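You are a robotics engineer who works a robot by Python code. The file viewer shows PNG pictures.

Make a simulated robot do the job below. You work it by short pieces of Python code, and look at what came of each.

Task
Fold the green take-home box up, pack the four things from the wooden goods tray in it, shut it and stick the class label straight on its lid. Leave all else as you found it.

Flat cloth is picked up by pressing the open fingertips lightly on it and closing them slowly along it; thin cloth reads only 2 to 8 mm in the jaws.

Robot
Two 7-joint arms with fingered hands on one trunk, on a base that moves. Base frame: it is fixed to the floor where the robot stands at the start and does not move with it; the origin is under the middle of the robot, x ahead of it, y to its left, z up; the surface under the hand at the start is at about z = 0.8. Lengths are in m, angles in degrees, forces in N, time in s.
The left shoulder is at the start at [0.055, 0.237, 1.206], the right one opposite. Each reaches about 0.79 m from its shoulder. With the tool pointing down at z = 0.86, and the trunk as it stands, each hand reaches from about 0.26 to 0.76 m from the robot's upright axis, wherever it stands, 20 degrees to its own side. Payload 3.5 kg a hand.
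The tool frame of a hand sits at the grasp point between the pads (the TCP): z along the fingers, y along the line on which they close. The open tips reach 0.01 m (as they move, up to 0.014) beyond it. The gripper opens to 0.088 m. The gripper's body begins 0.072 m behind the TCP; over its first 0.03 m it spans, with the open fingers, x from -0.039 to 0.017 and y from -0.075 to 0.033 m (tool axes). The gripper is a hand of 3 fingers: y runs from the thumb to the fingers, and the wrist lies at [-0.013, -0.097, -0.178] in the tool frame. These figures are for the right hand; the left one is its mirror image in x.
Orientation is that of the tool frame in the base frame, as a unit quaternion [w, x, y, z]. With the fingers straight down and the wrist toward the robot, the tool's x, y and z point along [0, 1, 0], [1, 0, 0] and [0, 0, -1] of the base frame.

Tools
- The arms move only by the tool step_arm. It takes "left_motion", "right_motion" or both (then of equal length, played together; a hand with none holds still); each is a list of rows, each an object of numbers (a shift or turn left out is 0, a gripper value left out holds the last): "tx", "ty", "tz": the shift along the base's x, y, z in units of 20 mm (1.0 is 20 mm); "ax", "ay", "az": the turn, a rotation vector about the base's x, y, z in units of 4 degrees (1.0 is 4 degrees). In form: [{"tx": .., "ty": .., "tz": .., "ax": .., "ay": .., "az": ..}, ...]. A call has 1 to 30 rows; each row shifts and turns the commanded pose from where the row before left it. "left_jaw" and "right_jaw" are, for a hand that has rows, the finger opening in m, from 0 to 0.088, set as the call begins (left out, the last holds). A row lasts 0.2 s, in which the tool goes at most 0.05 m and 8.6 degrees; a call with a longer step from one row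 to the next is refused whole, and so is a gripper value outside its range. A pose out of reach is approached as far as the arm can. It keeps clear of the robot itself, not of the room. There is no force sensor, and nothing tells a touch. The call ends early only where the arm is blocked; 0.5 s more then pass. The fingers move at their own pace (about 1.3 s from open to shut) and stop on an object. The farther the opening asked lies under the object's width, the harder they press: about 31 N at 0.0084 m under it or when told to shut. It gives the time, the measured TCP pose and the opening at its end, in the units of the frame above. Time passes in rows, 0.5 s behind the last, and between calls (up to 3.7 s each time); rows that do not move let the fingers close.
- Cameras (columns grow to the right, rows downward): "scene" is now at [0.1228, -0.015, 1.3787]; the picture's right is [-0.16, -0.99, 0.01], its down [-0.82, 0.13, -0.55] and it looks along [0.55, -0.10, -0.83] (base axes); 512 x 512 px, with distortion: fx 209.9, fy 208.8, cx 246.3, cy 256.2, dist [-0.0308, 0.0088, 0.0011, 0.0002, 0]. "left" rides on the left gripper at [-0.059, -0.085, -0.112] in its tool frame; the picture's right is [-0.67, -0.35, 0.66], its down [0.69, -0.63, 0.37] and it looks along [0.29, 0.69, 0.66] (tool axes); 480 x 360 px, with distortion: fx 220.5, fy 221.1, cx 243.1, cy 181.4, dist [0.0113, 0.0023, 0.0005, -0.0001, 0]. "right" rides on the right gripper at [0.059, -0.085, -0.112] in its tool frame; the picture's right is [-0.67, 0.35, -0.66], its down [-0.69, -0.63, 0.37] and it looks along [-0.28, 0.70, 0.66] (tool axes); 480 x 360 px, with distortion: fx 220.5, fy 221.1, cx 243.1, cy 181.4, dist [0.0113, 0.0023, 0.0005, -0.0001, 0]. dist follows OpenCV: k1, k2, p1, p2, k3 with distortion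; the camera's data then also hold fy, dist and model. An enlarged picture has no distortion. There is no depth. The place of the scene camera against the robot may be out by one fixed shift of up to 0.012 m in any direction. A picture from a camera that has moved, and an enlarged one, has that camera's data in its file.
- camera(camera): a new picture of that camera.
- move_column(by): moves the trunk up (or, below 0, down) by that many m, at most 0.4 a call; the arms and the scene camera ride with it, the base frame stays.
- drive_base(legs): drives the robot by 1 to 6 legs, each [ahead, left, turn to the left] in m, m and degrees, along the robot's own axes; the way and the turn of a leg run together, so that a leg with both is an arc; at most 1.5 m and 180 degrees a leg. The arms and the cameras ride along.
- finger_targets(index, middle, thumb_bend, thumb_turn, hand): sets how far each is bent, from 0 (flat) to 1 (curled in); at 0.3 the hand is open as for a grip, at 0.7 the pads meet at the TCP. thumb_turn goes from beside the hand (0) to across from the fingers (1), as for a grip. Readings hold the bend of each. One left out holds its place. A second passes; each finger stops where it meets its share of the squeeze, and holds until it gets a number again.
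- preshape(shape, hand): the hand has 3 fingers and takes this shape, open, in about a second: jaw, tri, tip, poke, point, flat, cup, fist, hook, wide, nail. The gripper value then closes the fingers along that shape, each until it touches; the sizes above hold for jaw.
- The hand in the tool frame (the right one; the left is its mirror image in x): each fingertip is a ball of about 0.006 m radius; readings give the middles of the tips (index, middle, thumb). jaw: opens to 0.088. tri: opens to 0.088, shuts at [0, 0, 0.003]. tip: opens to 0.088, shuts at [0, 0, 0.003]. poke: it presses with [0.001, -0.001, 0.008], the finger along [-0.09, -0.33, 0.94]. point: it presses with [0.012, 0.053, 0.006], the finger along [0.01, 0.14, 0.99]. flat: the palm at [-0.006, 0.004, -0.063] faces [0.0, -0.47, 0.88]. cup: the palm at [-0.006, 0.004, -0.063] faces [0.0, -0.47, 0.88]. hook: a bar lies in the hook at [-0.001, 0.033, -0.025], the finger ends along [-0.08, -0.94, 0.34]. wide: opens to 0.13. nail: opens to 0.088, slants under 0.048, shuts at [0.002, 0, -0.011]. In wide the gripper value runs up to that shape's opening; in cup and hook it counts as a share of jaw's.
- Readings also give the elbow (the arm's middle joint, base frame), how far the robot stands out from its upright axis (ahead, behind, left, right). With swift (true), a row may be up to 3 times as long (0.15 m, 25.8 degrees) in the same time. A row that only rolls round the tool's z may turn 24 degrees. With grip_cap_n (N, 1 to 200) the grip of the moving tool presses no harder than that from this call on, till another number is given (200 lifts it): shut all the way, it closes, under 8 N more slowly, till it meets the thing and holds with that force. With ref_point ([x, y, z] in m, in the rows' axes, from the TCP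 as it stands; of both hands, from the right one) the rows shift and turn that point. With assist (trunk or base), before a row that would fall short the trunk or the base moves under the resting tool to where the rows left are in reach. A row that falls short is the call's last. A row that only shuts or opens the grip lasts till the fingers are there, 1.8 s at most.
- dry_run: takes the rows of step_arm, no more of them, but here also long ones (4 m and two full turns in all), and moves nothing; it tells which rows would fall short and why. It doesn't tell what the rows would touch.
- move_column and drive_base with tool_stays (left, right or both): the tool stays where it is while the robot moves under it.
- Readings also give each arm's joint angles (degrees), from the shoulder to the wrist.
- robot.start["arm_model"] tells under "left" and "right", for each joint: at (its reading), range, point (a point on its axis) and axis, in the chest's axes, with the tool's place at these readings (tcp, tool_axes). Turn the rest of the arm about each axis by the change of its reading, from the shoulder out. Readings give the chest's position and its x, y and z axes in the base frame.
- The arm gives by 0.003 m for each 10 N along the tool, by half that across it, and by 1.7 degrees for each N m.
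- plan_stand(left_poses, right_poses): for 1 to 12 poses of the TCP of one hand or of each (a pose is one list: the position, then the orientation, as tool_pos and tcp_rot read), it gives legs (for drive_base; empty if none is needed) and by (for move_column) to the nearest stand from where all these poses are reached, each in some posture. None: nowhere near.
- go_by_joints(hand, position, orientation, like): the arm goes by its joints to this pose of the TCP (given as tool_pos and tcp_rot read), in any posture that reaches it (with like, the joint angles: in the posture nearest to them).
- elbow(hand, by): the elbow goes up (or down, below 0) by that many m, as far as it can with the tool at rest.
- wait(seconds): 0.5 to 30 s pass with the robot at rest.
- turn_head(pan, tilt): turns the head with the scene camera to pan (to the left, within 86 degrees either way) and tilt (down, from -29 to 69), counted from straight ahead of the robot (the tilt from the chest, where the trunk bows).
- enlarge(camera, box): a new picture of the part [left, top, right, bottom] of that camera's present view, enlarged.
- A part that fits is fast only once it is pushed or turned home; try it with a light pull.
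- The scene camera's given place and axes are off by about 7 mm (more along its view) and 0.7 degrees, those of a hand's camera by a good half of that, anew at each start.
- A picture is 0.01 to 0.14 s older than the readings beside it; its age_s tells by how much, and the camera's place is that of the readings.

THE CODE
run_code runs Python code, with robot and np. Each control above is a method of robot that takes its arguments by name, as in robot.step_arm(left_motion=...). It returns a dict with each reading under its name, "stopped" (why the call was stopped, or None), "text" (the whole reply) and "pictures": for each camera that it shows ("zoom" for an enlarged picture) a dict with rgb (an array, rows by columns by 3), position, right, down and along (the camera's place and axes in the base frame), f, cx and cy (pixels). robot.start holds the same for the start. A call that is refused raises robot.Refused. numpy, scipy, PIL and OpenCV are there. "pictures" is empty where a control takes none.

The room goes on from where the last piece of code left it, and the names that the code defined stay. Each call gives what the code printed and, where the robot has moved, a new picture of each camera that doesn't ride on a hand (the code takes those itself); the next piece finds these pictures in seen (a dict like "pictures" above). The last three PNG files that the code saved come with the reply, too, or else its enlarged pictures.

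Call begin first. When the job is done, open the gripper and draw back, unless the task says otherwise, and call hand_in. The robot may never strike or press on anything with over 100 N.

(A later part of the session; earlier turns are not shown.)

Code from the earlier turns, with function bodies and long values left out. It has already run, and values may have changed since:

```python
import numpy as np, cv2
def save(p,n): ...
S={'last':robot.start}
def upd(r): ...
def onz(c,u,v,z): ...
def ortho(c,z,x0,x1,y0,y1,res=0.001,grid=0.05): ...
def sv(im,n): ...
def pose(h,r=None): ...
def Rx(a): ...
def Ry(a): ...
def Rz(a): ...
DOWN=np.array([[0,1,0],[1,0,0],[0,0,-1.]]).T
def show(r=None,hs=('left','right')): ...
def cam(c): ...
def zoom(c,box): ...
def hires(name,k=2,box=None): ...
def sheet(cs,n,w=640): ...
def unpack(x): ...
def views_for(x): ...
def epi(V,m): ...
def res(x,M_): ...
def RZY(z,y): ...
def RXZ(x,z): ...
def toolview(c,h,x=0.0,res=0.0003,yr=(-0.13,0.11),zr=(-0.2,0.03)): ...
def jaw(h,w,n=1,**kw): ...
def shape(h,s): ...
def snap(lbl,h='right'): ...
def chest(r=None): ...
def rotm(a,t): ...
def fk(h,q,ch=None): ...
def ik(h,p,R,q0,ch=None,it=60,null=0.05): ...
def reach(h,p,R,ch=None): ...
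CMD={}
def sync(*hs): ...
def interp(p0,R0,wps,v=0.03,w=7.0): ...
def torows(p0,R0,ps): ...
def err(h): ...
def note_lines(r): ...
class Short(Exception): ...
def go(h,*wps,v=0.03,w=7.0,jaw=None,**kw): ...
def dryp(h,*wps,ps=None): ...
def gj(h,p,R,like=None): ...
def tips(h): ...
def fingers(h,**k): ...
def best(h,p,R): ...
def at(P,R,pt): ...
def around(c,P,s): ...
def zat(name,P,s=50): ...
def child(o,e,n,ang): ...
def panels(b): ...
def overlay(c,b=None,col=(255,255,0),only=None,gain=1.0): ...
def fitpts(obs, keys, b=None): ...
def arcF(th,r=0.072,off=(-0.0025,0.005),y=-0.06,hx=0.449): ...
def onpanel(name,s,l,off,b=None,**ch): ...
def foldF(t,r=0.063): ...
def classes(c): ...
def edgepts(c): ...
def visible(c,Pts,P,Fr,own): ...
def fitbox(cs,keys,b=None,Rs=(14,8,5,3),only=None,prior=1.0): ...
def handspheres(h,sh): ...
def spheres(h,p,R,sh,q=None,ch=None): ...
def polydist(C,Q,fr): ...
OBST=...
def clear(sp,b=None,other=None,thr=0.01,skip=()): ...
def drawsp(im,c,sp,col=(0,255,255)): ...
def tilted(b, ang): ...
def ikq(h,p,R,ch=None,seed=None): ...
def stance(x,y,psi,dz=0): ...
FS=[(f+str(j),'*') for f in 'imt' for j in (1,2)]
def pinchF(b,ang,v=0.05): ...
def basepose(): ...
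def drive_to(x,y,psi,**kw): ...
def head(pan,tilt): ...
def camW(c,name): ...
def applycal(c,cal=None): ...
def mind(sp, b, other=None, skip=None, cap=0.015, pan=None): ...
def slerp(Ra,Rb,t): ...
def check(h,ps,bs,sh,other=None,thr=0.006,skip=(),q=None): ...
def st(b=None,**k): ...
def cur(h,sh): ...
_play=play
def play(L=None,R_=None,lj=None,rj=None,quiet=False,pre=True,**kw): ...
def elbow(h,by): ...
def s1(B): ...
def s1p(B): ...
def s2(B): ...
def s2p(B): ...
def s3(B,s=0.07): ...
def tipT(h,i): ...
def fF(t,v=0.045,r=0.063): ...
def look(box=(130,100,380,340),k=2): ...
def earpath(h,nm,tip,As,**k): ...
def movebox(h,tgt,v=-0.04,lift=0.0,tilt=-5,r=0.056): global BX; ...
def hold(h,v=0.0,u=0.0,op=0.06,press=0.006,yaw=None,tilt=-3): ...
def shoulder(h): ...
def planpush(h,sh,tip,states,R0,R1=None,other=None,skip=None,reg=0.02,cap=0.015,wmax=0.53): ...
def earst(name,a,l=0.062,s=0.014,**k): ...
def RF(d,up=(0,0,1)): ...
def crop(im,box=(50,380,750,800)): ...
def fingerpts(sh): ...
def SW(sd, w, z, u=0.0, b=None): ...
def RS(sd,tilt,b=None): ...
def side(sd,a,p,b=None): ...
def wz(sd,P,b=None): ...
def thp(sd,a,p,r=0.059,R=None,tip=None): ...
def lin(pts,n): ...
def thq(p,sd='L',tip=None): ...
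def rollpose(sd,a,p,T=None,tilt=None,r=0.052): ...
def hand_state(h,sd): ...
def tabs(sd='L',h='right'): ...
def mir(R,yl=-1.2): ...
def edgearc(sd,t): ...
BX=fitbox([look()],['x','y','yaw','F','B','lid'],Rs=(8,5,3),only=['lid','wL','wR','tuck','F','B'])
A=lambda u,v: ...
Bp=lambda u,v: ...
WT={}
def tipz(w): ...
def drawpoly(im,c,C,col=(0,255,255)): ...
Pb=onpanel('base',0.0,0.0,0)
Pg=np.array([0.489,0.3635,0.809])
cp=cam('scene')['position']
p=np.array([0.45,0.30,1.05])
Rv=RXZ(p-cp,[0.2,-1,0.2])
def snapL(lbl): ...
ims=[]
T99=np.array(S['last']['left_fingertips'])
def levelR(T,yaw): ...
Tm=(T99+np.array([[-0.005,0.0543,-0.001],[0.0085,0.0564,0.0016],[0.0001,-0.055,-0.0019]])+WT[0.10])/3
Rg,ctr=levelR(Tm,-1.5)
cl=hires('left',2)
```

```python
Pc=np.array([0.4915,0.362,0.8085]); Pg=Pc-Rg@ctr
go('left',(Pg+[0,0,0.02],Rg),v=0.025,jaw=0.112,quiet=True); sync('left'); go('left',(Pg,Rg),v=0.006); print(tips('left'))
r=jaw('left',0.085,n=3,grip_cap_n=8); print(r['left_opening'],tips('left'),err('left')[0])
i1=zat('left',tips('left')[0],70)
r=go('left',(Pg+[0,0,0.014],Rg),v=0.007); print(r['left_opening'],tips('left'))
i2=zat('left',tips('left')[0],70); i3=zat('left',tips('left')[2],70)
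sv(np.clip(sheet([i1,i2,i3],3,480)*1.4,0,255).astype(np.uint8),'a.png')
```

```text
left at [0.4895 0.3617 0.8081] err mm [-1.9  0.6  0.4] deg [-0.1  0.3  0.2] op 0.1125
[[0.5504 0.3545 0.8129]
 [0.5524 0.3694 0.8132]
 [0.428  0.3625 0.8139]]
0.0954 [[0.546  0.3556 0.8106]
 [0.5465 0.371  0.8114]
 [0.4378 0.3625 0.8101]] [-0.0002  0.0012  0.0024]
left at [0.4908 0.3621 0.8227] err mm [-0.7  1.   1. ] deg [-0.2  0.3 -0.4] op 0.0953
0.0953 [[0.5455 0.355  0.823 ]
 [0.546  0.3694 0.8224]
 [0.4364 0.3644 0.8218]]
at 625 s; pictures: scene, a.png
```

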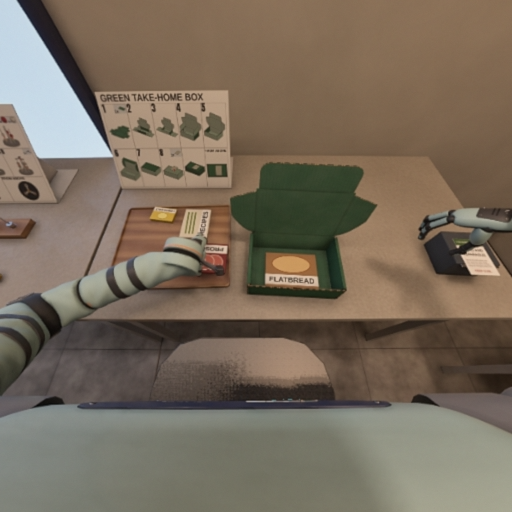

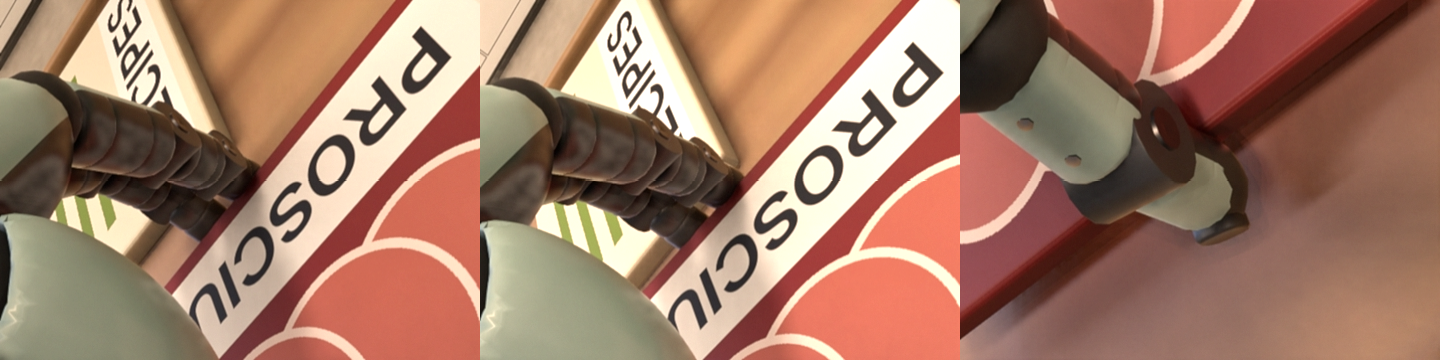

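```python
def span(): 
    T=np.array(S['last']['left_fingertips']); return round(float((T[0,1]+T[1,1])/2-T[2,1]),4)
r=go('left',(Pg+[0,0,0.016],Rg),quiet=True); print(span()); i1=cam('left')
if span()>0.106:
    Rp=Rz(BX['yaw']+1.5)@Rg; Pp=np.array([Pb[0],Pb[1],0.8235])-Rp@ctr
    go('left',([0.46,0.35,0.90],Rp),([Pp[0],Pp[1],0.903],Rp),(Pp+[0,0,0.012],Rp),(Pp,Rp,0.006),v=0.028); print(span(),tips('left')[:,2]); i2=cam('left')
    jaw('left',0.112,n=2,grip_cap_n=200)
    go('left',(Pp+[0,0,0.095],Rp),v=0.02)
    sv(sheet([i1,i2,cam('left')],3,480),'a.png')
```

```text
0.0925
at 626 s; pictures: scene
```

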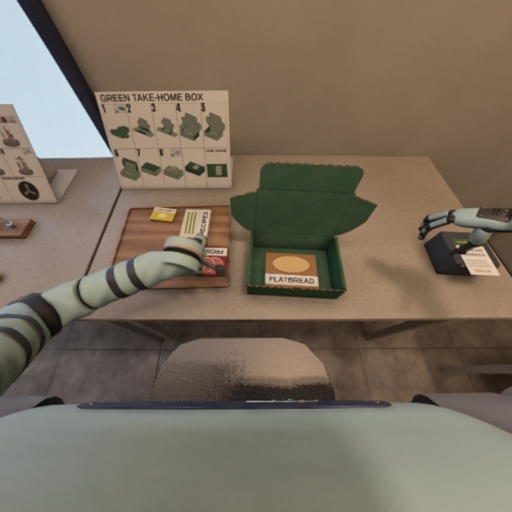

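```python
jaw('left',0.113,grip_cap_n=200)
go('left',([0.49,0.42,0.90],Rg),quiet=True)
cl=hires('left',2); c=hires('scene',2,(150,190,280,300))
sv(np.hstack([ortho(cl,0.8125,0.40,0.58,0.20,0.47,0.0004,0.02),ortho(c,0.8125,0.40,0.58,0.20,0.47,0.0004,0.02)]),'a.png')
```

```text
at 628 s; pictures: scene, a.png
```

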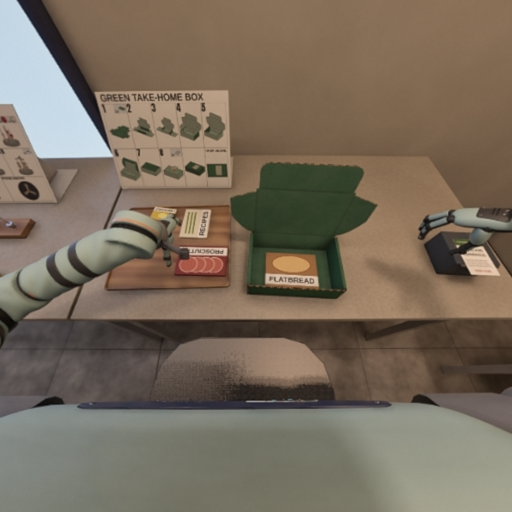

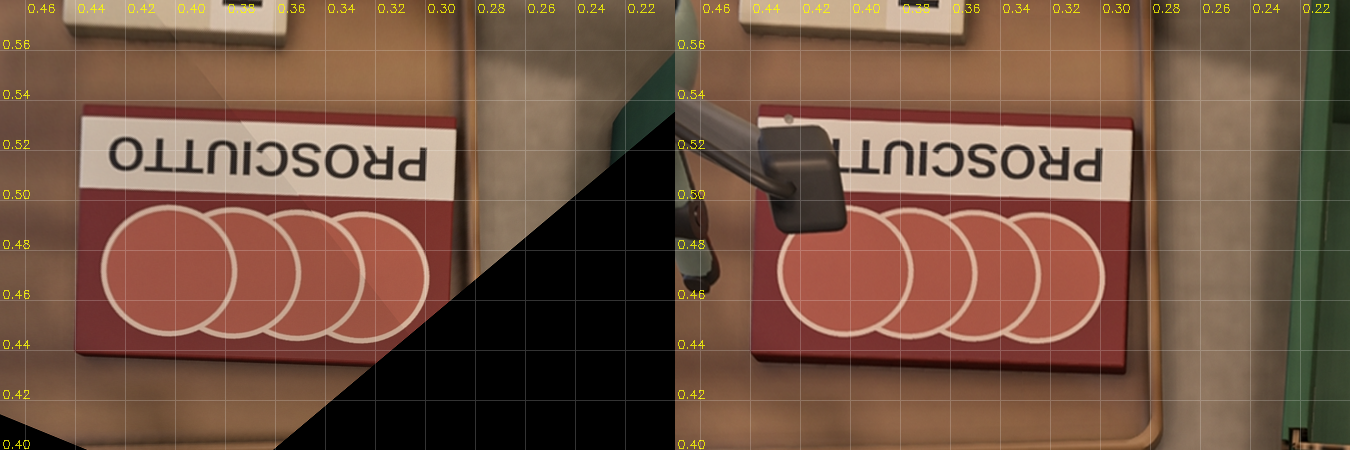

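```python
Rg,ctr=levelR(Tm,-1.8)
Pc=np.array([0.486,0.3635,0.8085]); Pg=Pc-Rg@ctr
go('left',(Pg+[0,0,0.02],Rg),v=0.025,quiet=True); sync('left'); go('left',(Pg,Rg),v=0.006,quiet=True)
r=jaw('left',0.088,n=3,grip_cap_n=7); print(r['left_opening'],tips('left'))
play(L=[(Pg+[0,0,0.009],Rg),(Pg+[0,-0.002,0.017],Rg),(Pg+[0,-0.021,0.018],Rg),(Pg+[0,-0.04,0.016],Rg),(Pg+[0,-0.04,0.009],Rx(-3)@Rg)],pre=False); print(span())
jaw('left',0.113,grip_cap_n=200)
go('left',([0.48,0.40,0.90],Rg),quiet=True)
cl=hires('left',2); c=hires('scene',2,(150,190,280,300))
sv(np.hstack([ortho(cl,0.817,0.40,0.58,0.20,0.47,0.0004,0.02),ortho(c,0.817,0.40,0.58,0.20,0.47,0.0004,0.02)]),'a.png')
```

```text
0.0905 [[0.5391 0.356  0.8111]
 [0.5401 0.371  0.8112]
 [0.4292 0.3648 0.8099]]
left at [0.4856 0.3234 0.8203] err mm [-0.3  0.8  3.6] deg [-0.2  0.2 -0.1] op 0.088
0.0993
at 636 s; pictures: scene, a.png
```

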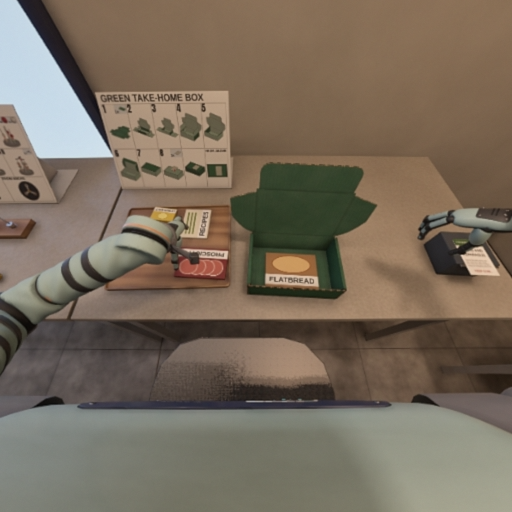

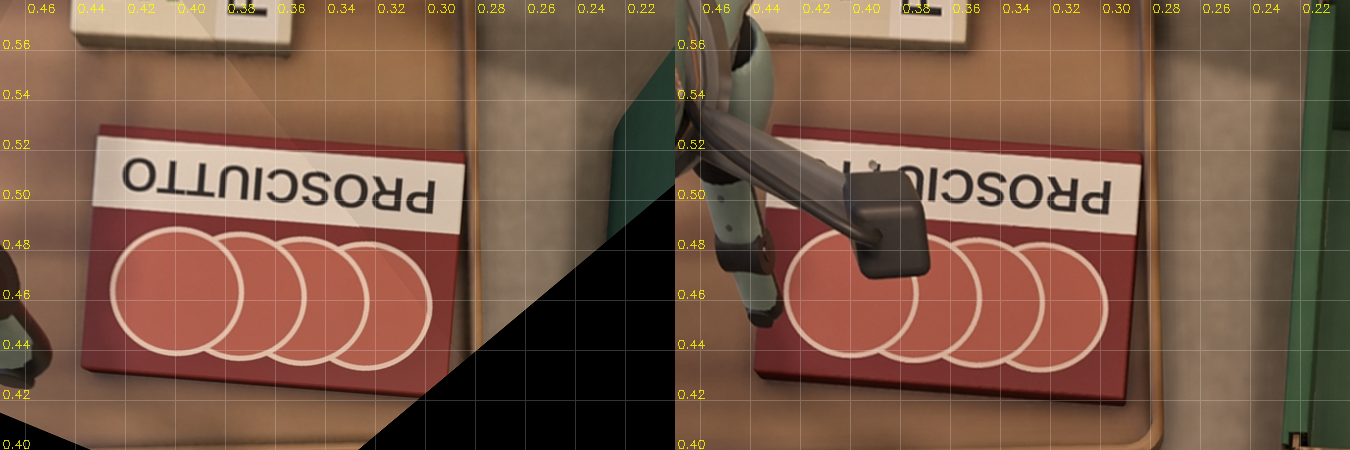

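```python
shape('left','nail'); jaw('left',0.046,n=2); print(S['last']['left_fingertips']); THL=tipT('left',2)
YW=1.0
def RT(tilt,yaw=None): return Rz((YW if yaw is None else yaw)-90)@Ry(tilt)@DOWN
X0p=0.474
go('left',at([X0p,0.46,0.87],RT(-14),THL)); sync('left')
go('left',at([X0p,0.452,0.818],RT(-14),THL),v=0.02,quiet=True)
for y,z in [(0.452,0.812),(0.452,0.8095),(0.445,0.8095),(0.441,0.8095),(0.439,0.8095)]:
    r=go('left',at([X0p,y,z],RT(-14),THL),quiet=True,v=0.003); print(y,z,tips('left')[2],(err('left')[0]*1000).round(1),r['left_fingertips'][2])
c=hires('scene',2,(150,190,280,300)); cl=hires('left',2)
sv(np.hstack([cv2.resize(cl['rgb'],(600,450)),ortho(c,0.8125,0.40,0.58,0.20,0.47,0.0004,0.02)]),'a.png')
```

```text
[[0.0012, 0.0287, -0.0106], [0.0081, -0.0031, -0.0397], [-0.0001, -0.0302, -0.0114]]
left at [0.474  0.4283 0.8676] err mm [-0.7  0.4  1.4] deg [-0.2  0.3 -0.3] op 0.0462
0.452 0.812 [0.4747 0.4521 0.8118] [ 0.5  0.1 -0.1] [-0.0001, -0.0302, -0.0114]
0.452 0.8095 [0.4733 0.4516 0.8107] [-0.1  0.8  1.6] [-0.0007, -0.0292, -0.0106]
0.445 0.8095 [0.4768 0.4468 0.8117] [2.3 2.1 1.4] [0.0004, -0.0298, -0.012]
0.441 0.8095 [0.4761 0.4448 0.8127] [1.5 4.  2.4] [0.0004, -0.0298, -0.012]
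0.439 0.8095 [0.475  0.4408 0.8127] [0.6 2.1 2.3] [0.0004, -0.0298, -0.012]
at 646 s; pictures: scene, a.png
```

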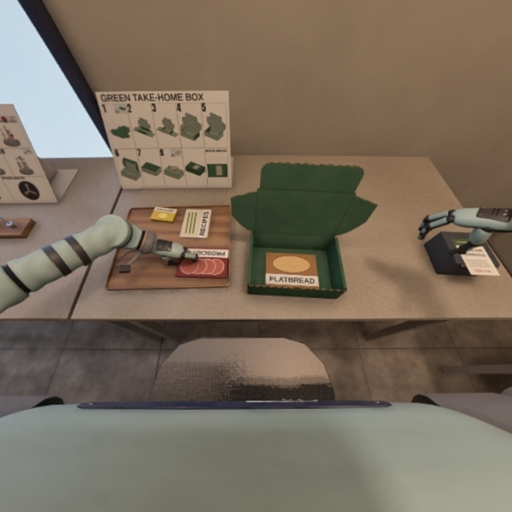

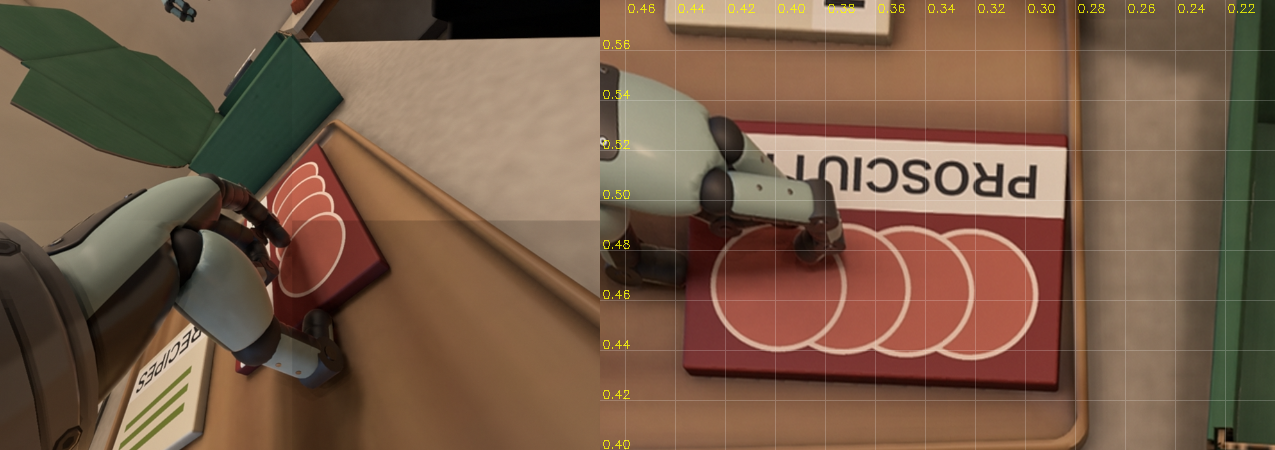

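```python
show()
print(CMD['left'] if 'left' in CMD else CMD)
import inspect
print(THL)
c=cam('left'); save(c['rgb'],'l.png') if False else None
```

```text
left [0.4753 0.4091 0.808 ] z [ 0.004 -0.234 -0.972] y [ 0.021 -0.972  0.234] open 0.046 nail elb [0.258 0.7   1.046] j [33.5, 55.9, -50.3, 94.1, 125.2, -57.7, -59.3]
right [ 0.42   -0.1745  1.0019] z [-0.003 -0.003 -1.   ] y [ 0.704  0.71  -0.004] open 0.0485 jaw elb [ 0.118 -0.267  1.341] j [26.0, 121.5, -49.7, 117.8, 161.0, -35.3, -59.2]
t 646.4 stopped None chest [0.0693 0.2396 1.198 ]
(array([0.4747, 0.4069, 0.8057]), array([[ 0.9998,  0.0169,  0.0042],
       [ 0.0175, -0.9701, -0.2419],
       [ 0.    ,  0.2419, -0.9703]]))
[-0.0001 -0.0302 -0.0114]
at 646 s; pictures: none, as the robot has not moved
```

```python
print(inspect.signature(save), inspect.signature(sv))
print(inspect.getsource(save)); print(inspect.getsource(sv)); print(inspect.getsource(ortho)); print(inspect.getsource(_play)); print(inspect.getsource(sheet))
c=cam('scene'); save(c,'s.png') if False else None
from PIL import Image
Image.fromarray(cam('scene')['rgb']).resize((1024,1024),Image.LANCZOS).save('s.png')
Image.fromarray(cam('left')['rgb']).resize((960,720),Image.LANCZOS).save('l.png')
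c=look((20,100,260,340)); Image.fromarray(c['rgb']).save('z.png'); print(c['rgb'].shape)
```

```text
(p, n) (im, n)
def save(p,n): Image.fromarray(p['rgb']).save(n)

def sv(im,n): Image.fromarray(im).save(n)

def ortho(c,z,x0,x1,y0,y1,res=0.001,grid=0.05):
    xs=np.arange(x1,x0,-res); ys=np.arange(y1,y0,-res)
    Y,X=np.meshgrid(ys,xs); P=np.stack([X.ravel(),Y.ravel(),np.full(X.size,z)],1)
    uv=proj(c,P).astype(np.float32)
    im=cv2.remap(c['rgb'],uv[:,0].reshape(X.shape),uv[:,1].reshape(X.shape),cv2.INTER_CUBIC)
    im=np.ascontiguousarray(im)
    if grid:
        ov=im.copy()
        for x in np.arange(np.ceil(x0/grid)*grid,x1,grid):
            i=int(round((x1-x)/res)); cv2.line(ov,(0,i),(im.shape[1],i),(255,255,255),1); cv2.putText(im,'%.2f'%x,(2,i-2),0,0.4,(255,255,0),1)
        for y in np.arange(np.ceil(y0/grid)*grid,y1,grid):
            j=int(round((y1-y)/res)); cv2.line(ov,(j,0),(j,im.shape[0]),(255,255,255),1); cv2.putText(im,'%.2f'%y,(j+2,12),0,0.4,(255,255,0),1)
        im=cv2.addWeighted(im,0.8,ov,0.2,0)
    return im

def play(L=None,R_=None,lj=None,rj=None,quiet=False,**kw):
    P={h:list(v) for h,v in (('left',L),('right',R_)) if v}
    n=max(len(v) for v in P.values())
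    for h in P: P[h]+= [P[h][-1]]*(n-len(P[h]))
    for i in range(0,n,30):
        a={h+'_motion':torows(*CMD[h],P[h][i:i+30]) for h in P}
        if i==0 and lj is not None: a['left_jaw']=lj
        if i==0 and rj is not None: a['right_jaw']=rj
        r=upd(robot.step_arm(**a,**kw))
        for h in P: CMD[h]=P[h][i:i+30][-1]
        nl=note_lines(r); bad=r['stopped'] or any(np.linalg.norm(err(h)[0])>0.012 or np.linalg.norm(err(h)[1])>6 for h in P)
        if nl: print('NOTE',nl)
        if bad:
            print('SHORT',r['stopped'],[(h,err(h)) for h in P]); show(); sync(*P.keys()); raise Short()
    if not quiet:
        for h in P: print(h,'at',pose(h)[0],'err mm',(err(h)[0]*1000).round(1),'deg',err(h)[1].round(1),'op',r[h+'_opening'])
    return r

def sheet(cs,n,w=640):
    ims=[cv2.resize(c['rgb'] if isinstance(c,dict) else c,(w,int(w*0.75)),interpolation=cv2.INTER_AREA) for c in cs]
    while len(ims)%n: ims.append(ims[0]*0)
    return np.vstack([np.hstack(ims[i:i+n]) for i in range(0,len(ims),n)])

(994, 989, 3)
at 646 s; pictures: s.png, l.png, z.png
```

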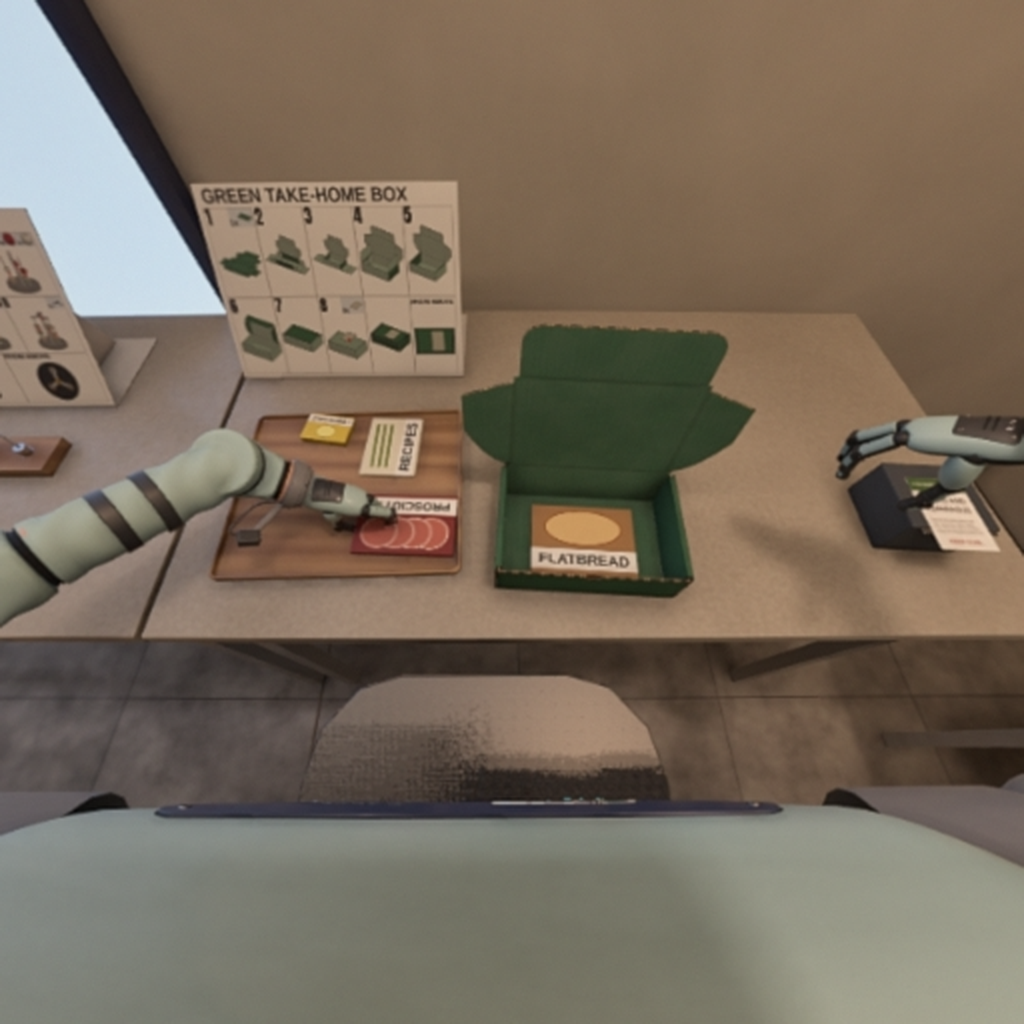

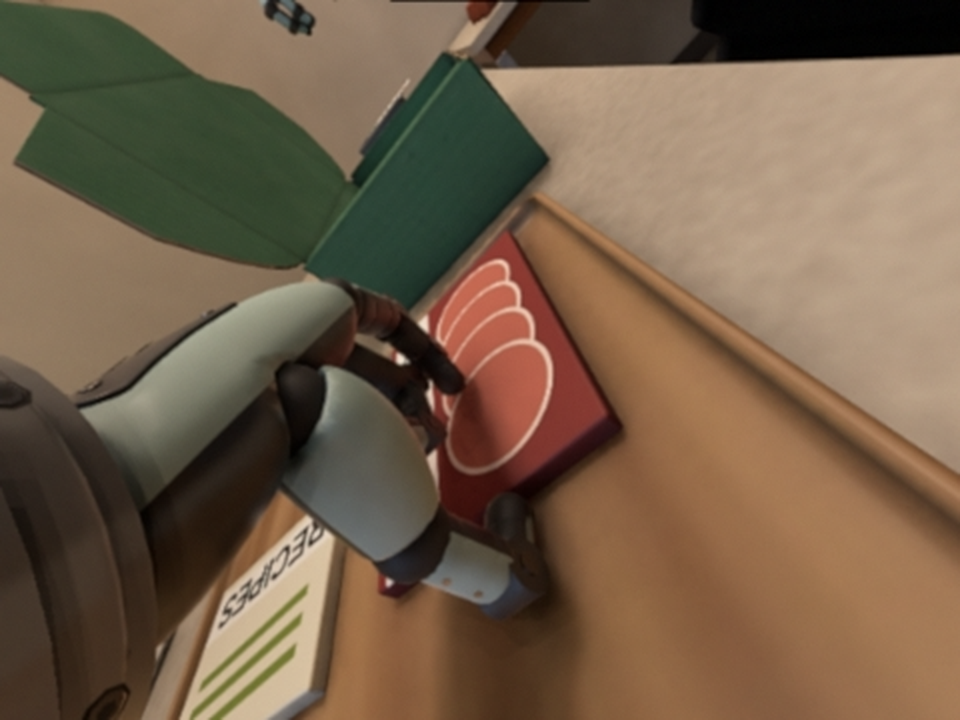

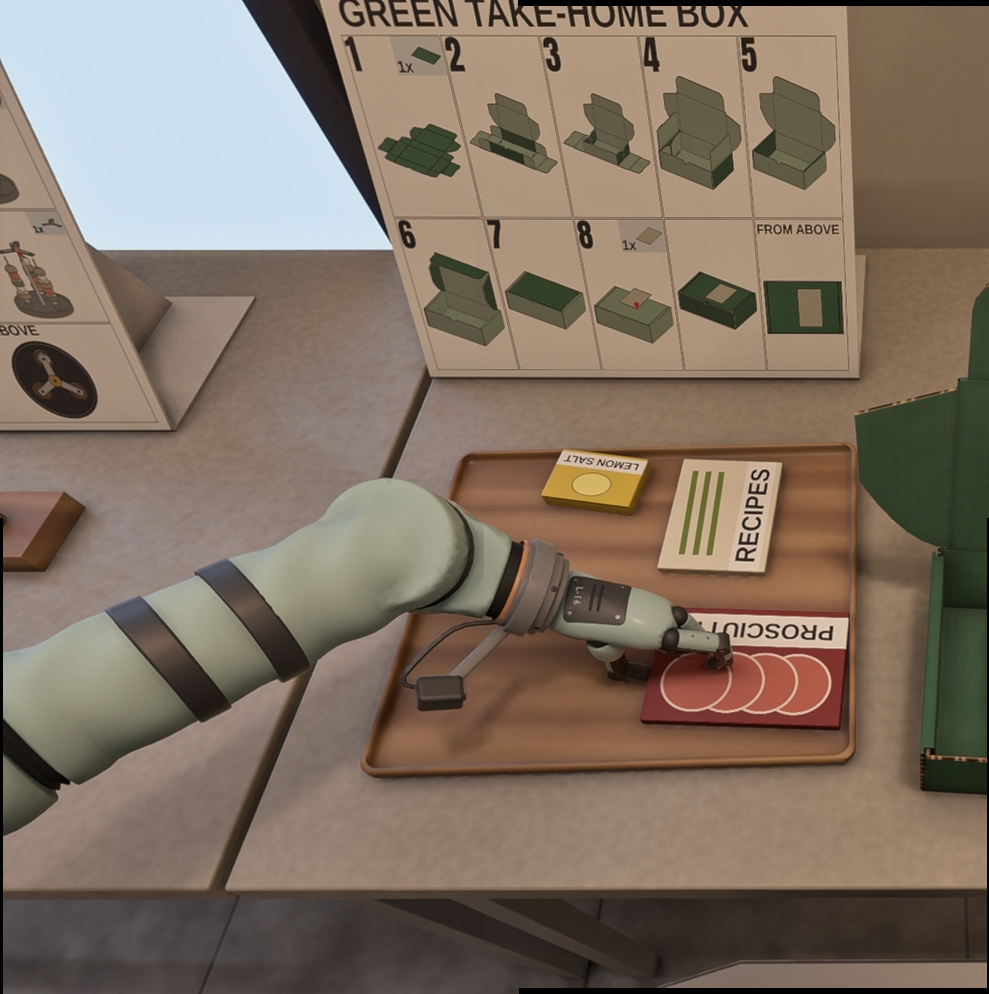

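```python
PIV=np.array([0.474,0.2885,0.8085])
def arcp(th,r,tilt):
    t=np.radians(th); return at(PIV+np.array([0,r*np.cos(t),r*np.sin(t)]),RT(tilt),THL)
w=[at((0.474,0.4365,0.8098),RT(-14),THL)+(0.003,), at((0.474,0.435,0.811),RT(-15),THL)+(0.003,)]
for th,r,ti in [(3,0.146,-16),(6,0.1455,-18),(9,0.145,-20),(12,0.1445,-22)]: w.append(arcp(th,r,ti)+(0.012,))
go('left',*w)
print(tips('left'))
save(cam('left'),'l.png'); c=zoom('scene',[130,210,260,310]); save(c,'z.png')
Image.open('l.png').resize((960,720),Image.LANCZOS).save('l.png')
```

```text
left at [0.476  0.3989 0.8387] err mm [ 1.4  1.3 -0.6] deg [-0.1  0.1  0.2] op 0.046
[[0.4777 0.3763 0.8593]
 [0.4839 0.4169 0.8743]
 [0.4752 0.4296 0.8386]]
at 648 s; pictures: scene, z.png, l.png
```

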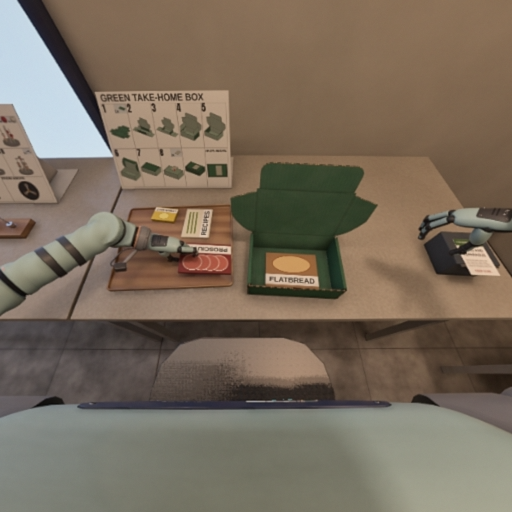

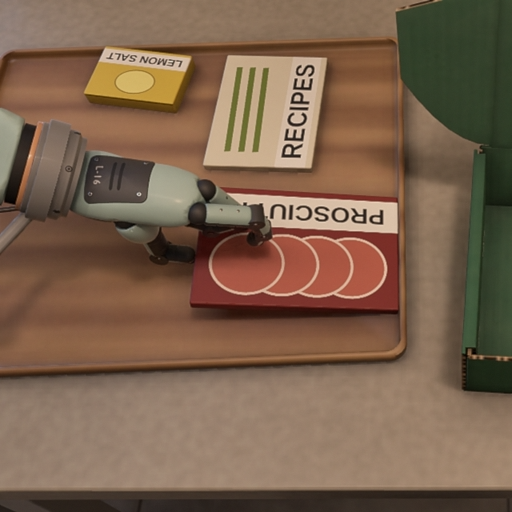

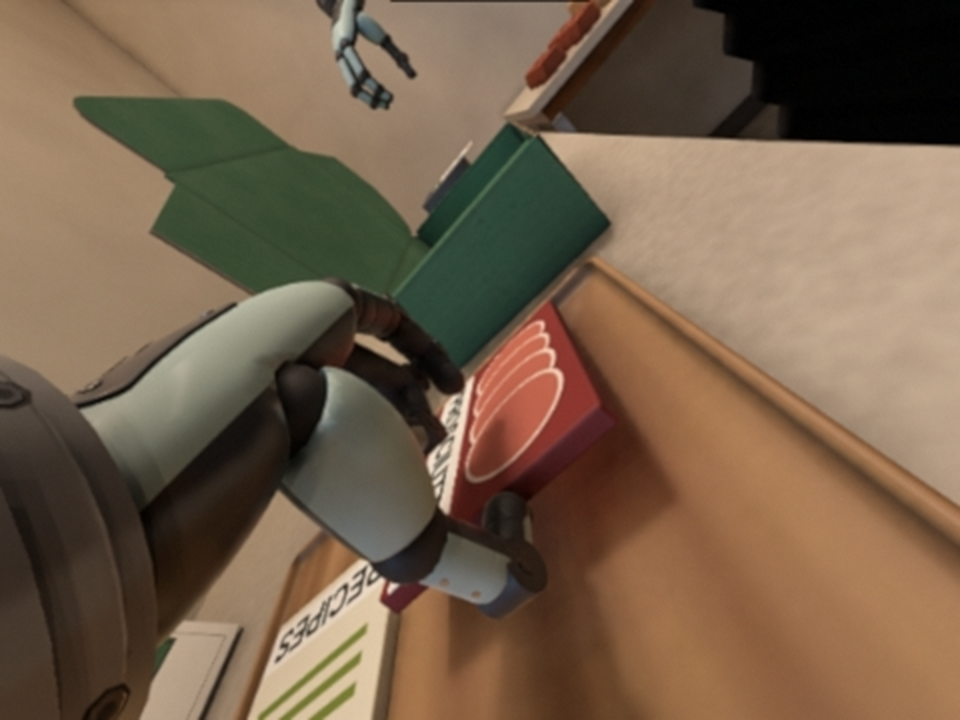

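```python
w=[]
for th,r,ti in [(17,0.144,-25),(23,0.1435,-28),(29,0.143,-31),(35,0.1425,-34)]: w.append(arcp(th,r,ti)+(0.012,))
go('left',*w)
print(tips('left'))
def lz(sb=[130,190,260,300]):
    a=cv2.resize(cam('left')['rgb'],(800,600),interpolation=cv2.INTER_CUBIC); z=zoom('scene',sb)['rgb']
    z=cv2.resize(z,(int(z.shape[1]*600/z.shape[0]),600),interpolation=cv2.INTER_CUBIC); sv(np.hstack([a,z]),'l.png')
lz()
```

```text
left at [0.4758 0.375  0.8981] err mm [1.1 1.2 0.4] deg [ 0.3  0.1 -0.1] op 0.0466
[[0.4773 0.3571 0.9229]
 [0.4836 0.3998 0.9294]
 [0.475  0.4063 0.8899]]
at 650 s; pictures: scene, l.png
```

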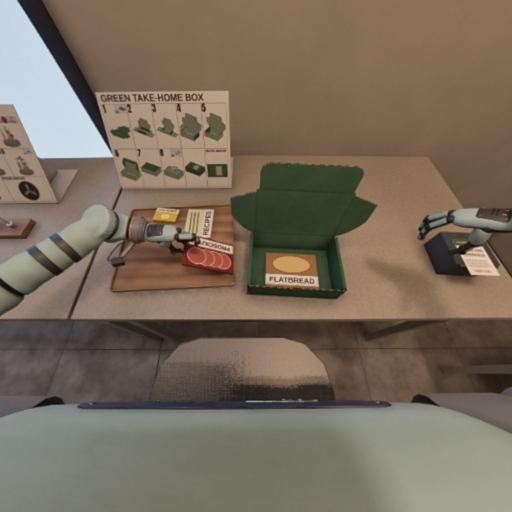

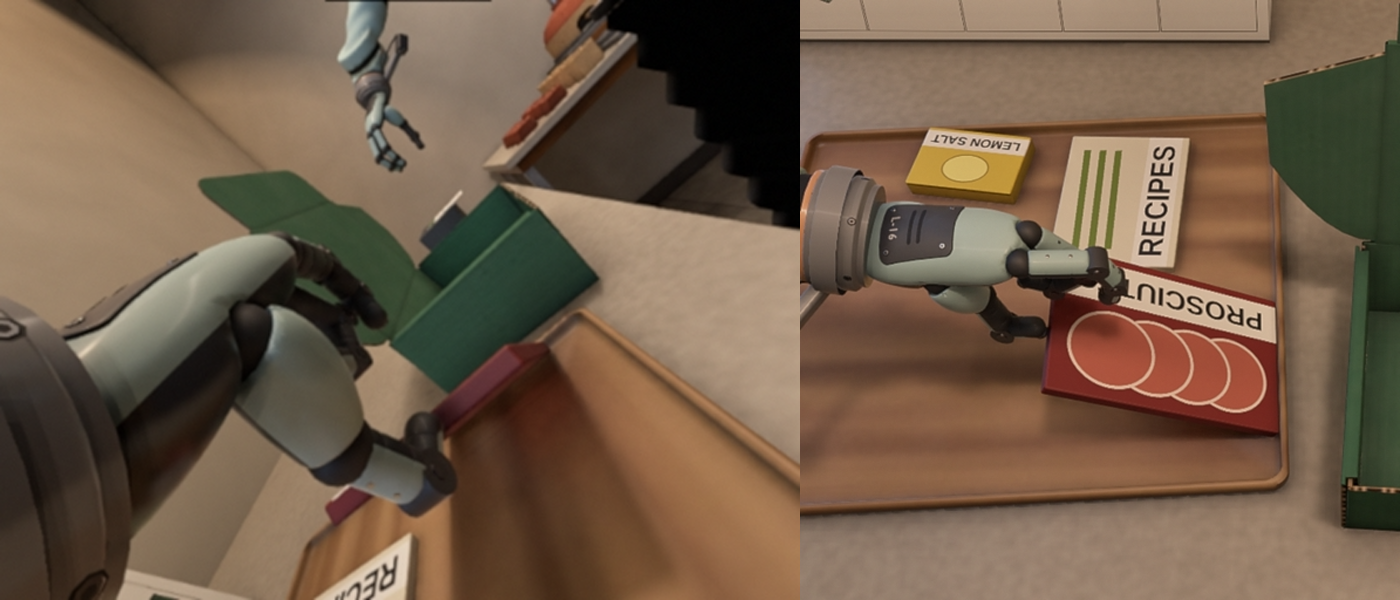

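```python
print(WT); print(Tm)
cz=zoom('scene',[170,225,245,285]); save(cz,'z.png'); print(cz['rgb'].shape)
cl=cam('left')
```

```text
{0.13: array([[-0.0058,  0.0694, -0.0118],
       [ 0.0091,  0.0709, -0.0108],
       [ 0.0006, -0.07  , -0.0126]]), 0.12: array([[-0.0046,  0.0648, -0.0082],
       [ 0.0084,  0.066 , -0.0074],
       [ 0.    , -0.0652, -0.0087]]), 0.11: array([[-0.0052,  0.0598, -0.0042],
       [ 0.0092,  0.061 , -0.0032],
       [ 0.0003, -0.0606, -0.0041]]), 0.1: array([[-0.0052,  0.053 , -0.0006],
       [ 0.0091,  0.0551,  0.0008],
       [-0.0002, -0.0533, -0.0011]]), 0.09: array([[-0.0049,  0.0505,  0.0022],
       [ 0.0091,  0.0506,  0.0028],
       [ 0.0001, -0.0498,  0.0017]]), 0.08: array([[-0.0059,  0.045 ,  0.0025],
       [ 0.0086,  0.046 ,  0.003 ],
       [-0.0001, -0.0466,  0.0022]])}
[[-0.0052  0.054  -0.0006]
 [ 0.0088  0.0554  0.0008]
 [ 0.0001 -0.0547 -0.0015]]
(512, 512, 3)
at 650 s; pictures: z.png
```

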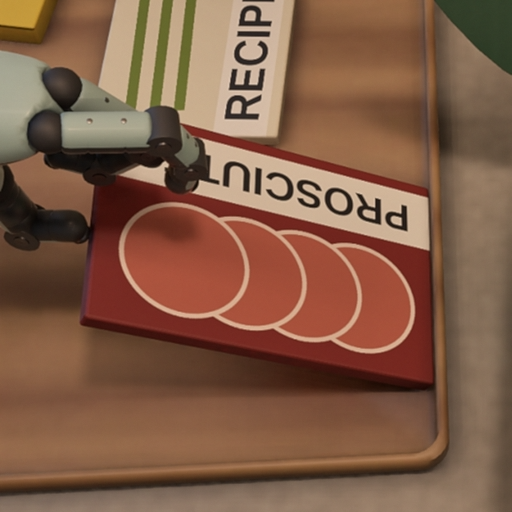

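```python
nr=onz(cz,433,380,0.812); fr=onz(cz,429,188,0.812); print(nr,fr,np.linalg.norm(nr-fr))
for z in [0.885,0.89,0.895,0.9]:
    p=onz(cz,86,317,z); print(z,p,np.linalg.norm(p-nr))
print(pose('right'),S['last']['right_joint angles'])
print(OBST.keys(), FS.keys())
def Rg(th,yaw=0): return Rz(yaw)@Rx(th)@DOWN
print(Rg(35))
for th in [35,25]:
    q,e,mg=ikq('right',(0.475,0.345,0.85),Rg(th)); print(th,q.round(0),e,mg)
    print(fk('right',q,chest())[2].round(3))
```

```text
[0.4416 0.267  0.812 ] [0.5395 0.271  0.812 ] 0.09792661363682668
0.885 [0.4353 0.3958 0.885 ] 0.1481727531079628
0.89 [0.4327 0.3941 0.89  ] 0.14939004015194796
0.895 [0.4301 0.3924 0.895 ] 0.15082729614578758
0.9 [0.4275 0.3907 0.9   ] 0.15247830095373824
(array([ 0.4203, -0.1748,  1.0016]), array([[-0.7099,  0.7043, -0.003 ],
       [ 0.7044,  0.7098, -0.0033],
       [-0.0002, -0.0045, -1.    ]])) [26.0, 121.5, -49.7, 117.9, 161.0, -35.3, -59.2]
Traceback (most recent call last):
  File "code124", line 5, in <module>
    print(OBST.keys(), FS.keys())
                       ^^^^^^^
AttributeError: 'list' object has no attribute 'keys'
at 650 s; pictures: none, as the robot has not moved
```

```python
print(OBST, FS)
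c=look((90,180,260,310)); sv(ortho(c,0.812,0.36,0.78,0.2,0.7,res=0.0005),'o.png')
def Rg(th,yaw=0): return Rz(yaw)@Rx(th)@DOWN
print(Rg(35))
for th in [35,25]:
    q,e,mg=ikq('right',(0.483,0.335,0.85),Rg(th)); print(th,q.round(0),e,mg)
    print(fk('right',q,chest())[2].round(3))
```

```text
{'disp': ((0.4, -0.467, 0.8), (0.55, -0.343, 0.883)), 'tray': ((0.395, 0.278, 0.8), (0.725, 0.65, 0.83)), 'card': ((0.8, 0.28, 0.8), (1.0, 0.7, 1.08)), 'table': ((0.305, -0.52, 0.77), (1.0, 2, 0.8)), 'wall': ((1.0, -2, 0), (2, 2, 2))} [('i1', '*'), ('i2', '*'), ('m1', '*'), ('m2', '*'), ('t1', '*'), ('t2', '*')]
[[ 0.      1.      0.    ]
 [ 0.8192  0.      0.5736]
 [ 0.5736  0.     -0.8192]]
35 [ 25.   8. -47. 104.  24. -74.  93.] 1.6116693997450239e-16 31.223150690504056
[[ 0.106  0.068  1.197]
 [ 0.115  0.001  1.199]
 [ 0.145 -0.009  1.114]
 [ 0.233 -0.011  0.921]
 [ 0.291  0.065  0.925]
 [ 0.386  0.223  0.988]
 [ 0.419  0.248  0.952]]
25 [ 30.   6. -50. 102.  26. -88.  98.] 2.1075416566201684e-16 29.3086330449132
[[ 0.106  0.068  1.197]
 [ 0.116  0.001  1.199]
 [ 0.154 -0.005  1.117]
 [ 0.255  0.004  0.931]
 [ 0.307  0.084  0.938]
 [ 0.386  0.248  1.006]
 [ 0.419  0.267  0.966]]
at 650 s; pictures: o.png
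```

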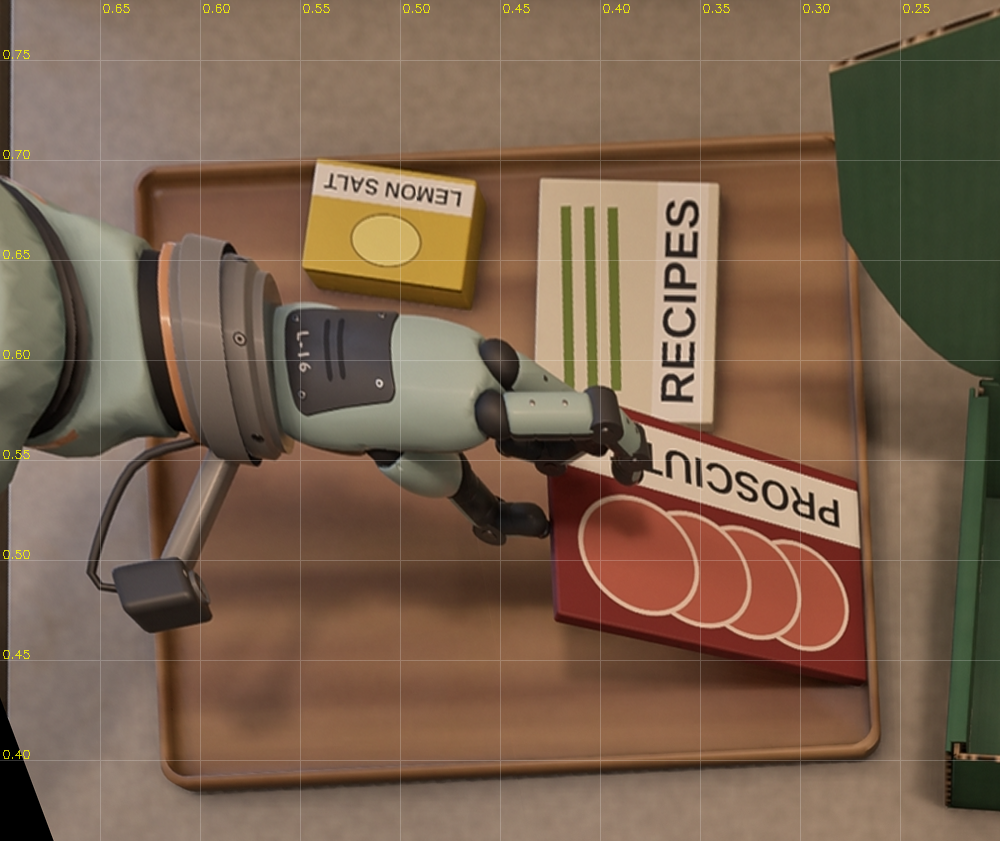

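```python
Rp=Rg(31,2.8); Pg=np.array([0.4875,0.3363,0.8445])
q0=[40,35,-50,100,70,-70,30]
for P_,R_ in [((0.40,-0.12,1.0),Rg(0,25)),((0.42,0.05,1.0),Rg(15,15)),((0.45,0.22,0.97),Rg(28,8)),(Pg-0.06*Rp[:,2],Rp),(Pg,Rp)]:
    q0,e,mg=ikq('right',P_,R_,None,q0); print(np.round(P_,3),q0.round(0),round(e,4),round(mg),fk('right',q0,chest())[2][3].round(3),clear(spheres('right',np.array(P_),R_,0.12,q0),BX,cur('left','thn'),0.02))
sync('right')
print(dryp('right',((0.40,-0.12,1.0),Rg(0,25)),((0.42,0.05,1.0),Rg(15,15)),((0.45,0.22,0.97),Rg(28,8)),(Pg-0.06*Rp[:,2],Rp),(Pg,Rp)))
```

```text
[ 0.4  -0.12  1.  ] [  1. 136. -32. 136.  68.   2.  40.] 0.0 8 [ 0.145 -0.218  1.403] {}
[0.42 0.05 1.  ] [ 26.  77. -24. 144.  79. -76.  82.] 0.0098 0 [ 0.203 -0.281  1.136] {}
[0.45 0.22 0.97] [ 39.  37. -44. 134.  60. -97. 107.] 0.0 10 [ 0.3   -0.141  1.005] {}
[0.489 0.305 0.896] [ 33.  16. -47. 112.  37. -86.  99.] 0.0 32 [ 0.278 -0.045  0.948] {('m1', 'wL'): 17.1, ('m0', 'wL'): 10.5}
[0.488 0.336 0.844] [ 31.  11. -51. 101.  27. -76.  95.] 0.0 34 [ 0.261 -0.018  0.934] {('m1', 'tray'): 11.8, ('m2', 'tray'): 1.3, ('i2', 'tray'): 9.4, ('t2', 'tray'): 7.6}
right hand would fall short: row 2, 3, 4, 5 (row 2: joint 2, 5 at its end (1 is at the shoulder); short by 0.035 m and 3.0 degrees; another posture of the arm reaches the last pose; with assist the robot looks for a place from which the rows are in reach)
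at 650 s; pictures: scene
```

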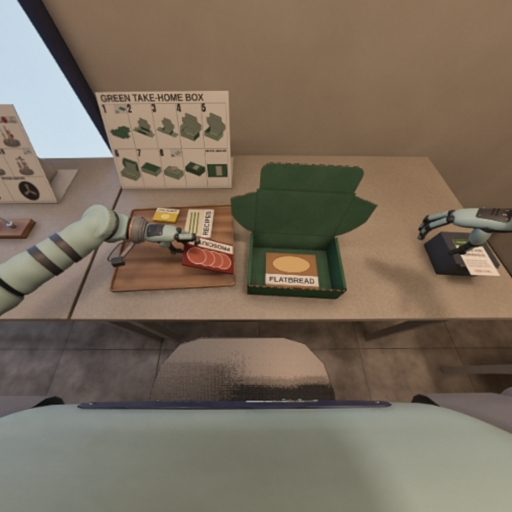

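```python
qa=np.array(S['last']['right_joint angles'])
def jpath(h,qa,qb,sh,n=10,other=None,thr=0.03):
    for t in np.linspace(0,1,n+1):
        q=qa+(qb-qa)*t; p,R,P,A=fk(h,q,chest()); print('  ',round(t,1),p.round(3),R[:,2].round(2),clear(spheres(h,p,R,sh,q),BX,other,thr))
for P_,R_ in [((0.42,0.22,0.97),Rg(28,15)),((0.42,-0.1,0.98),Rg(25,40))]:
    qb,e,mg=ikq('right',P_,R_,None,[39,37,-44,134,60,-90,100]); print(qb.round(0),e,mg); jpath('right',qa,qb,0.06,other=cur('left','thn'))
```

```text
[ 36.  38. -43. 138.  63. -95. 101.] 1.9640335352939111e-16 6.327315913627189
   0.0 [ 0.419 -0.175  1.005] [-0. -0. -1.] {}
   0.1 [ 0.4   -0.127  0.974] [-0.15  0.09 -0.98] {}
   0.2 [ 0.382 -0.085  0.95 ] [-0.29  0.12 -0.95] {}
   0.3 [ 0.367 -0.047  0.931] [-0.39  0.12 -0.91] {}
   0.4 [ 0.358 -0.012  0.916] [-0.46  0.09 -0.88] {('m2', 'F'): 25.0, ('i2', 'F'): 26.5, ('m2', 'pR'): 29.0, ('m2', 'iR'): 29.0}
   0.5 [0.356 0.022 0.905] [-0.48  0.07 -0.87] {('i1', 'F'): 25.0, ('m1', 'F'): 24.8, ('m2', 'F'): 12.8, ('i2', 'F'): 13.7}
   0.6 [0.361 0.058 0.9  ] [-0.47  0.06 -0.88] {('i1', 'F'): 20.9, ('m1', 'F'): 24.8, ('m2', 'F'): 12.4, ('i2', 'F'): 9.3}
   0.7 [0.371 0.097 0.902] [-0.42  0.1  -0.9 ] {('i1', 'F'): 29.3, ('m2', 'F'): 23.2, ('i2', 'F'): 18.3}
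   0.8 [0.386 0.139 0.913] [-0.35  0.18 -0.92] {}
   0.9 [0.403 0.181 0.935] [-0.25  0.3  -0.92] {}
   1.0 [0.42 0.22 0.97] [-0.12  0.45 -0.88] {}
[ -1.  72.   8. 111. 133. -84.   6.] 2.593953260589011e-16 30.841142724820998
   0.0 [ 0.419 -0.175  1.005] [-0. -0. -1.] {}
   0.1 [ 0.421 -0.147  0.998] [-0.05  0.06 -1.  ] {}
   0.2 [ 0.421 -0.123  0.993] [-0.1   0.11 -0.99] {}
   0.3 [ 0.421 -0.104  0.99 ] [-0.15  0.15 -0.98] {}
   0.4 [ 0.42  -0.089  0.989] [-0.19  0.18 -0.97] {}
   0.5 [ 0.42  -0.079  0.988] [-0.22  0.2  -0.96] {}
   0.6 [ 0.42  -0.074  0.987] [-0.24  0.23 -0.94] {}
   0.7 [ 0.421 -0.074  0.987] [-0.26  0.25 -0.93] {}
   0.8 [ 0.421 -0.078  0.986] [-0.27  0.27 -0.93] {}
   0.9 [ 0.421 -0.087  0.984] [-0.27  0.3  -0.92] {}
   1.0 [ 0.42 -0.1   0.98] [-0.27  0.32 -0.91] {}
at 650 s; pictures: none, as the robot has not moved
```

```python
qb,e,mg=ikq('right',(0.42,-0.1,1.0),Rg(25,40),None,[-1,72,8,111,133,-84,6]); print(qb.round(0),mg)
gj('right',(0.42,-0.1,1.0),Rg(25,40),qb)
print(dryp('right',((0.43,0.1,0.99),Rg(35,30)),((0.45,0.24,0.97),Rg(31,12)),(Pg-0.06*Rp[:,2],Rp),(Pg,Rp)))
lz()
```

```text
[  0.  70.  12. 112. 135. -91.  12.] 29.477426770721962
right gj err [-1.0133  0.9871 -0.1   ] [ 0.2695 -0.0746 -0.1971] [] [-1.2, 72.1, 12.0, 113.0, 135.2, -87.5, 10.8]
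every row is in reach
at 652 s; pictures: scene, l.png
```

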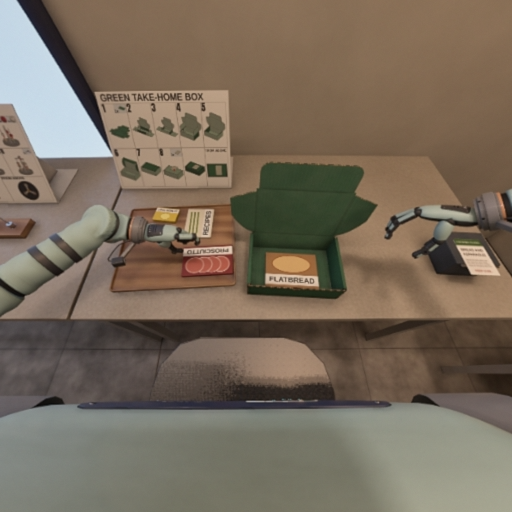

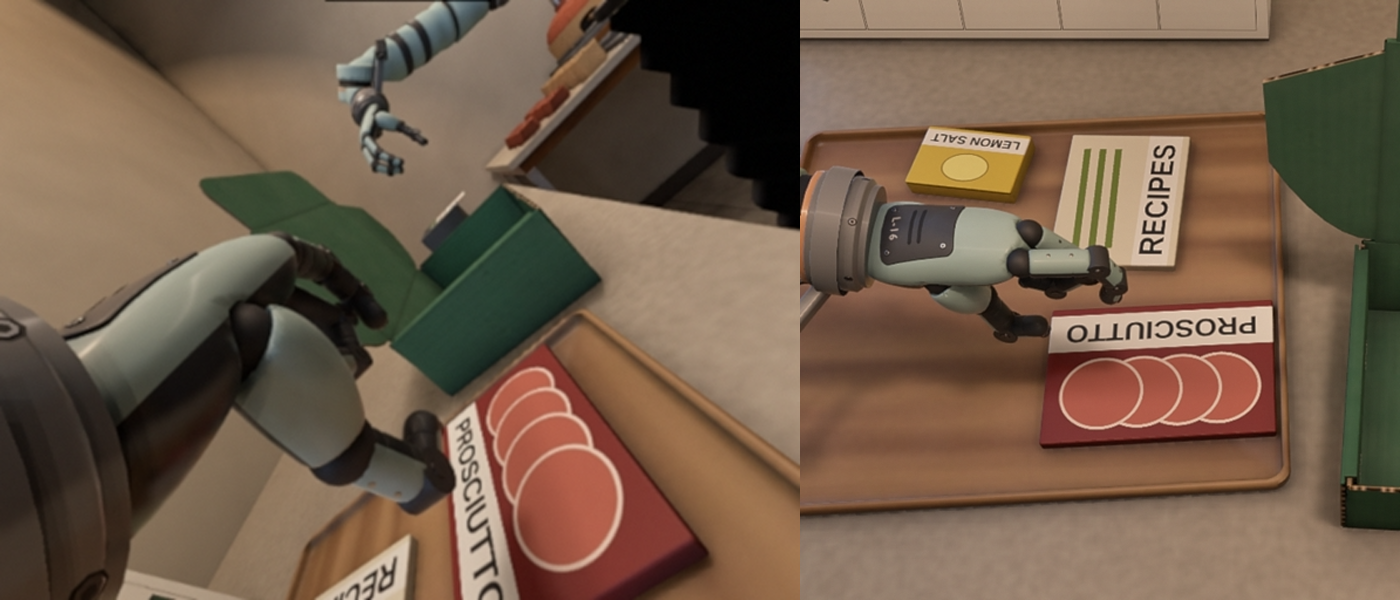

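```python
go('left',at((0.475,0.47,0.91),RT(-25),THL),v=0.03)
cz=zoom('scene',[170,225,245,285]); save(cz,'z.png')
```

```text
left at [0.4757 0.4389 0.9124] err mm [ 0.   1.1 -0. ] deg [ 0.  -0.2  0.4] op 0.045
at 653 s; pictures: scene, z.png
```

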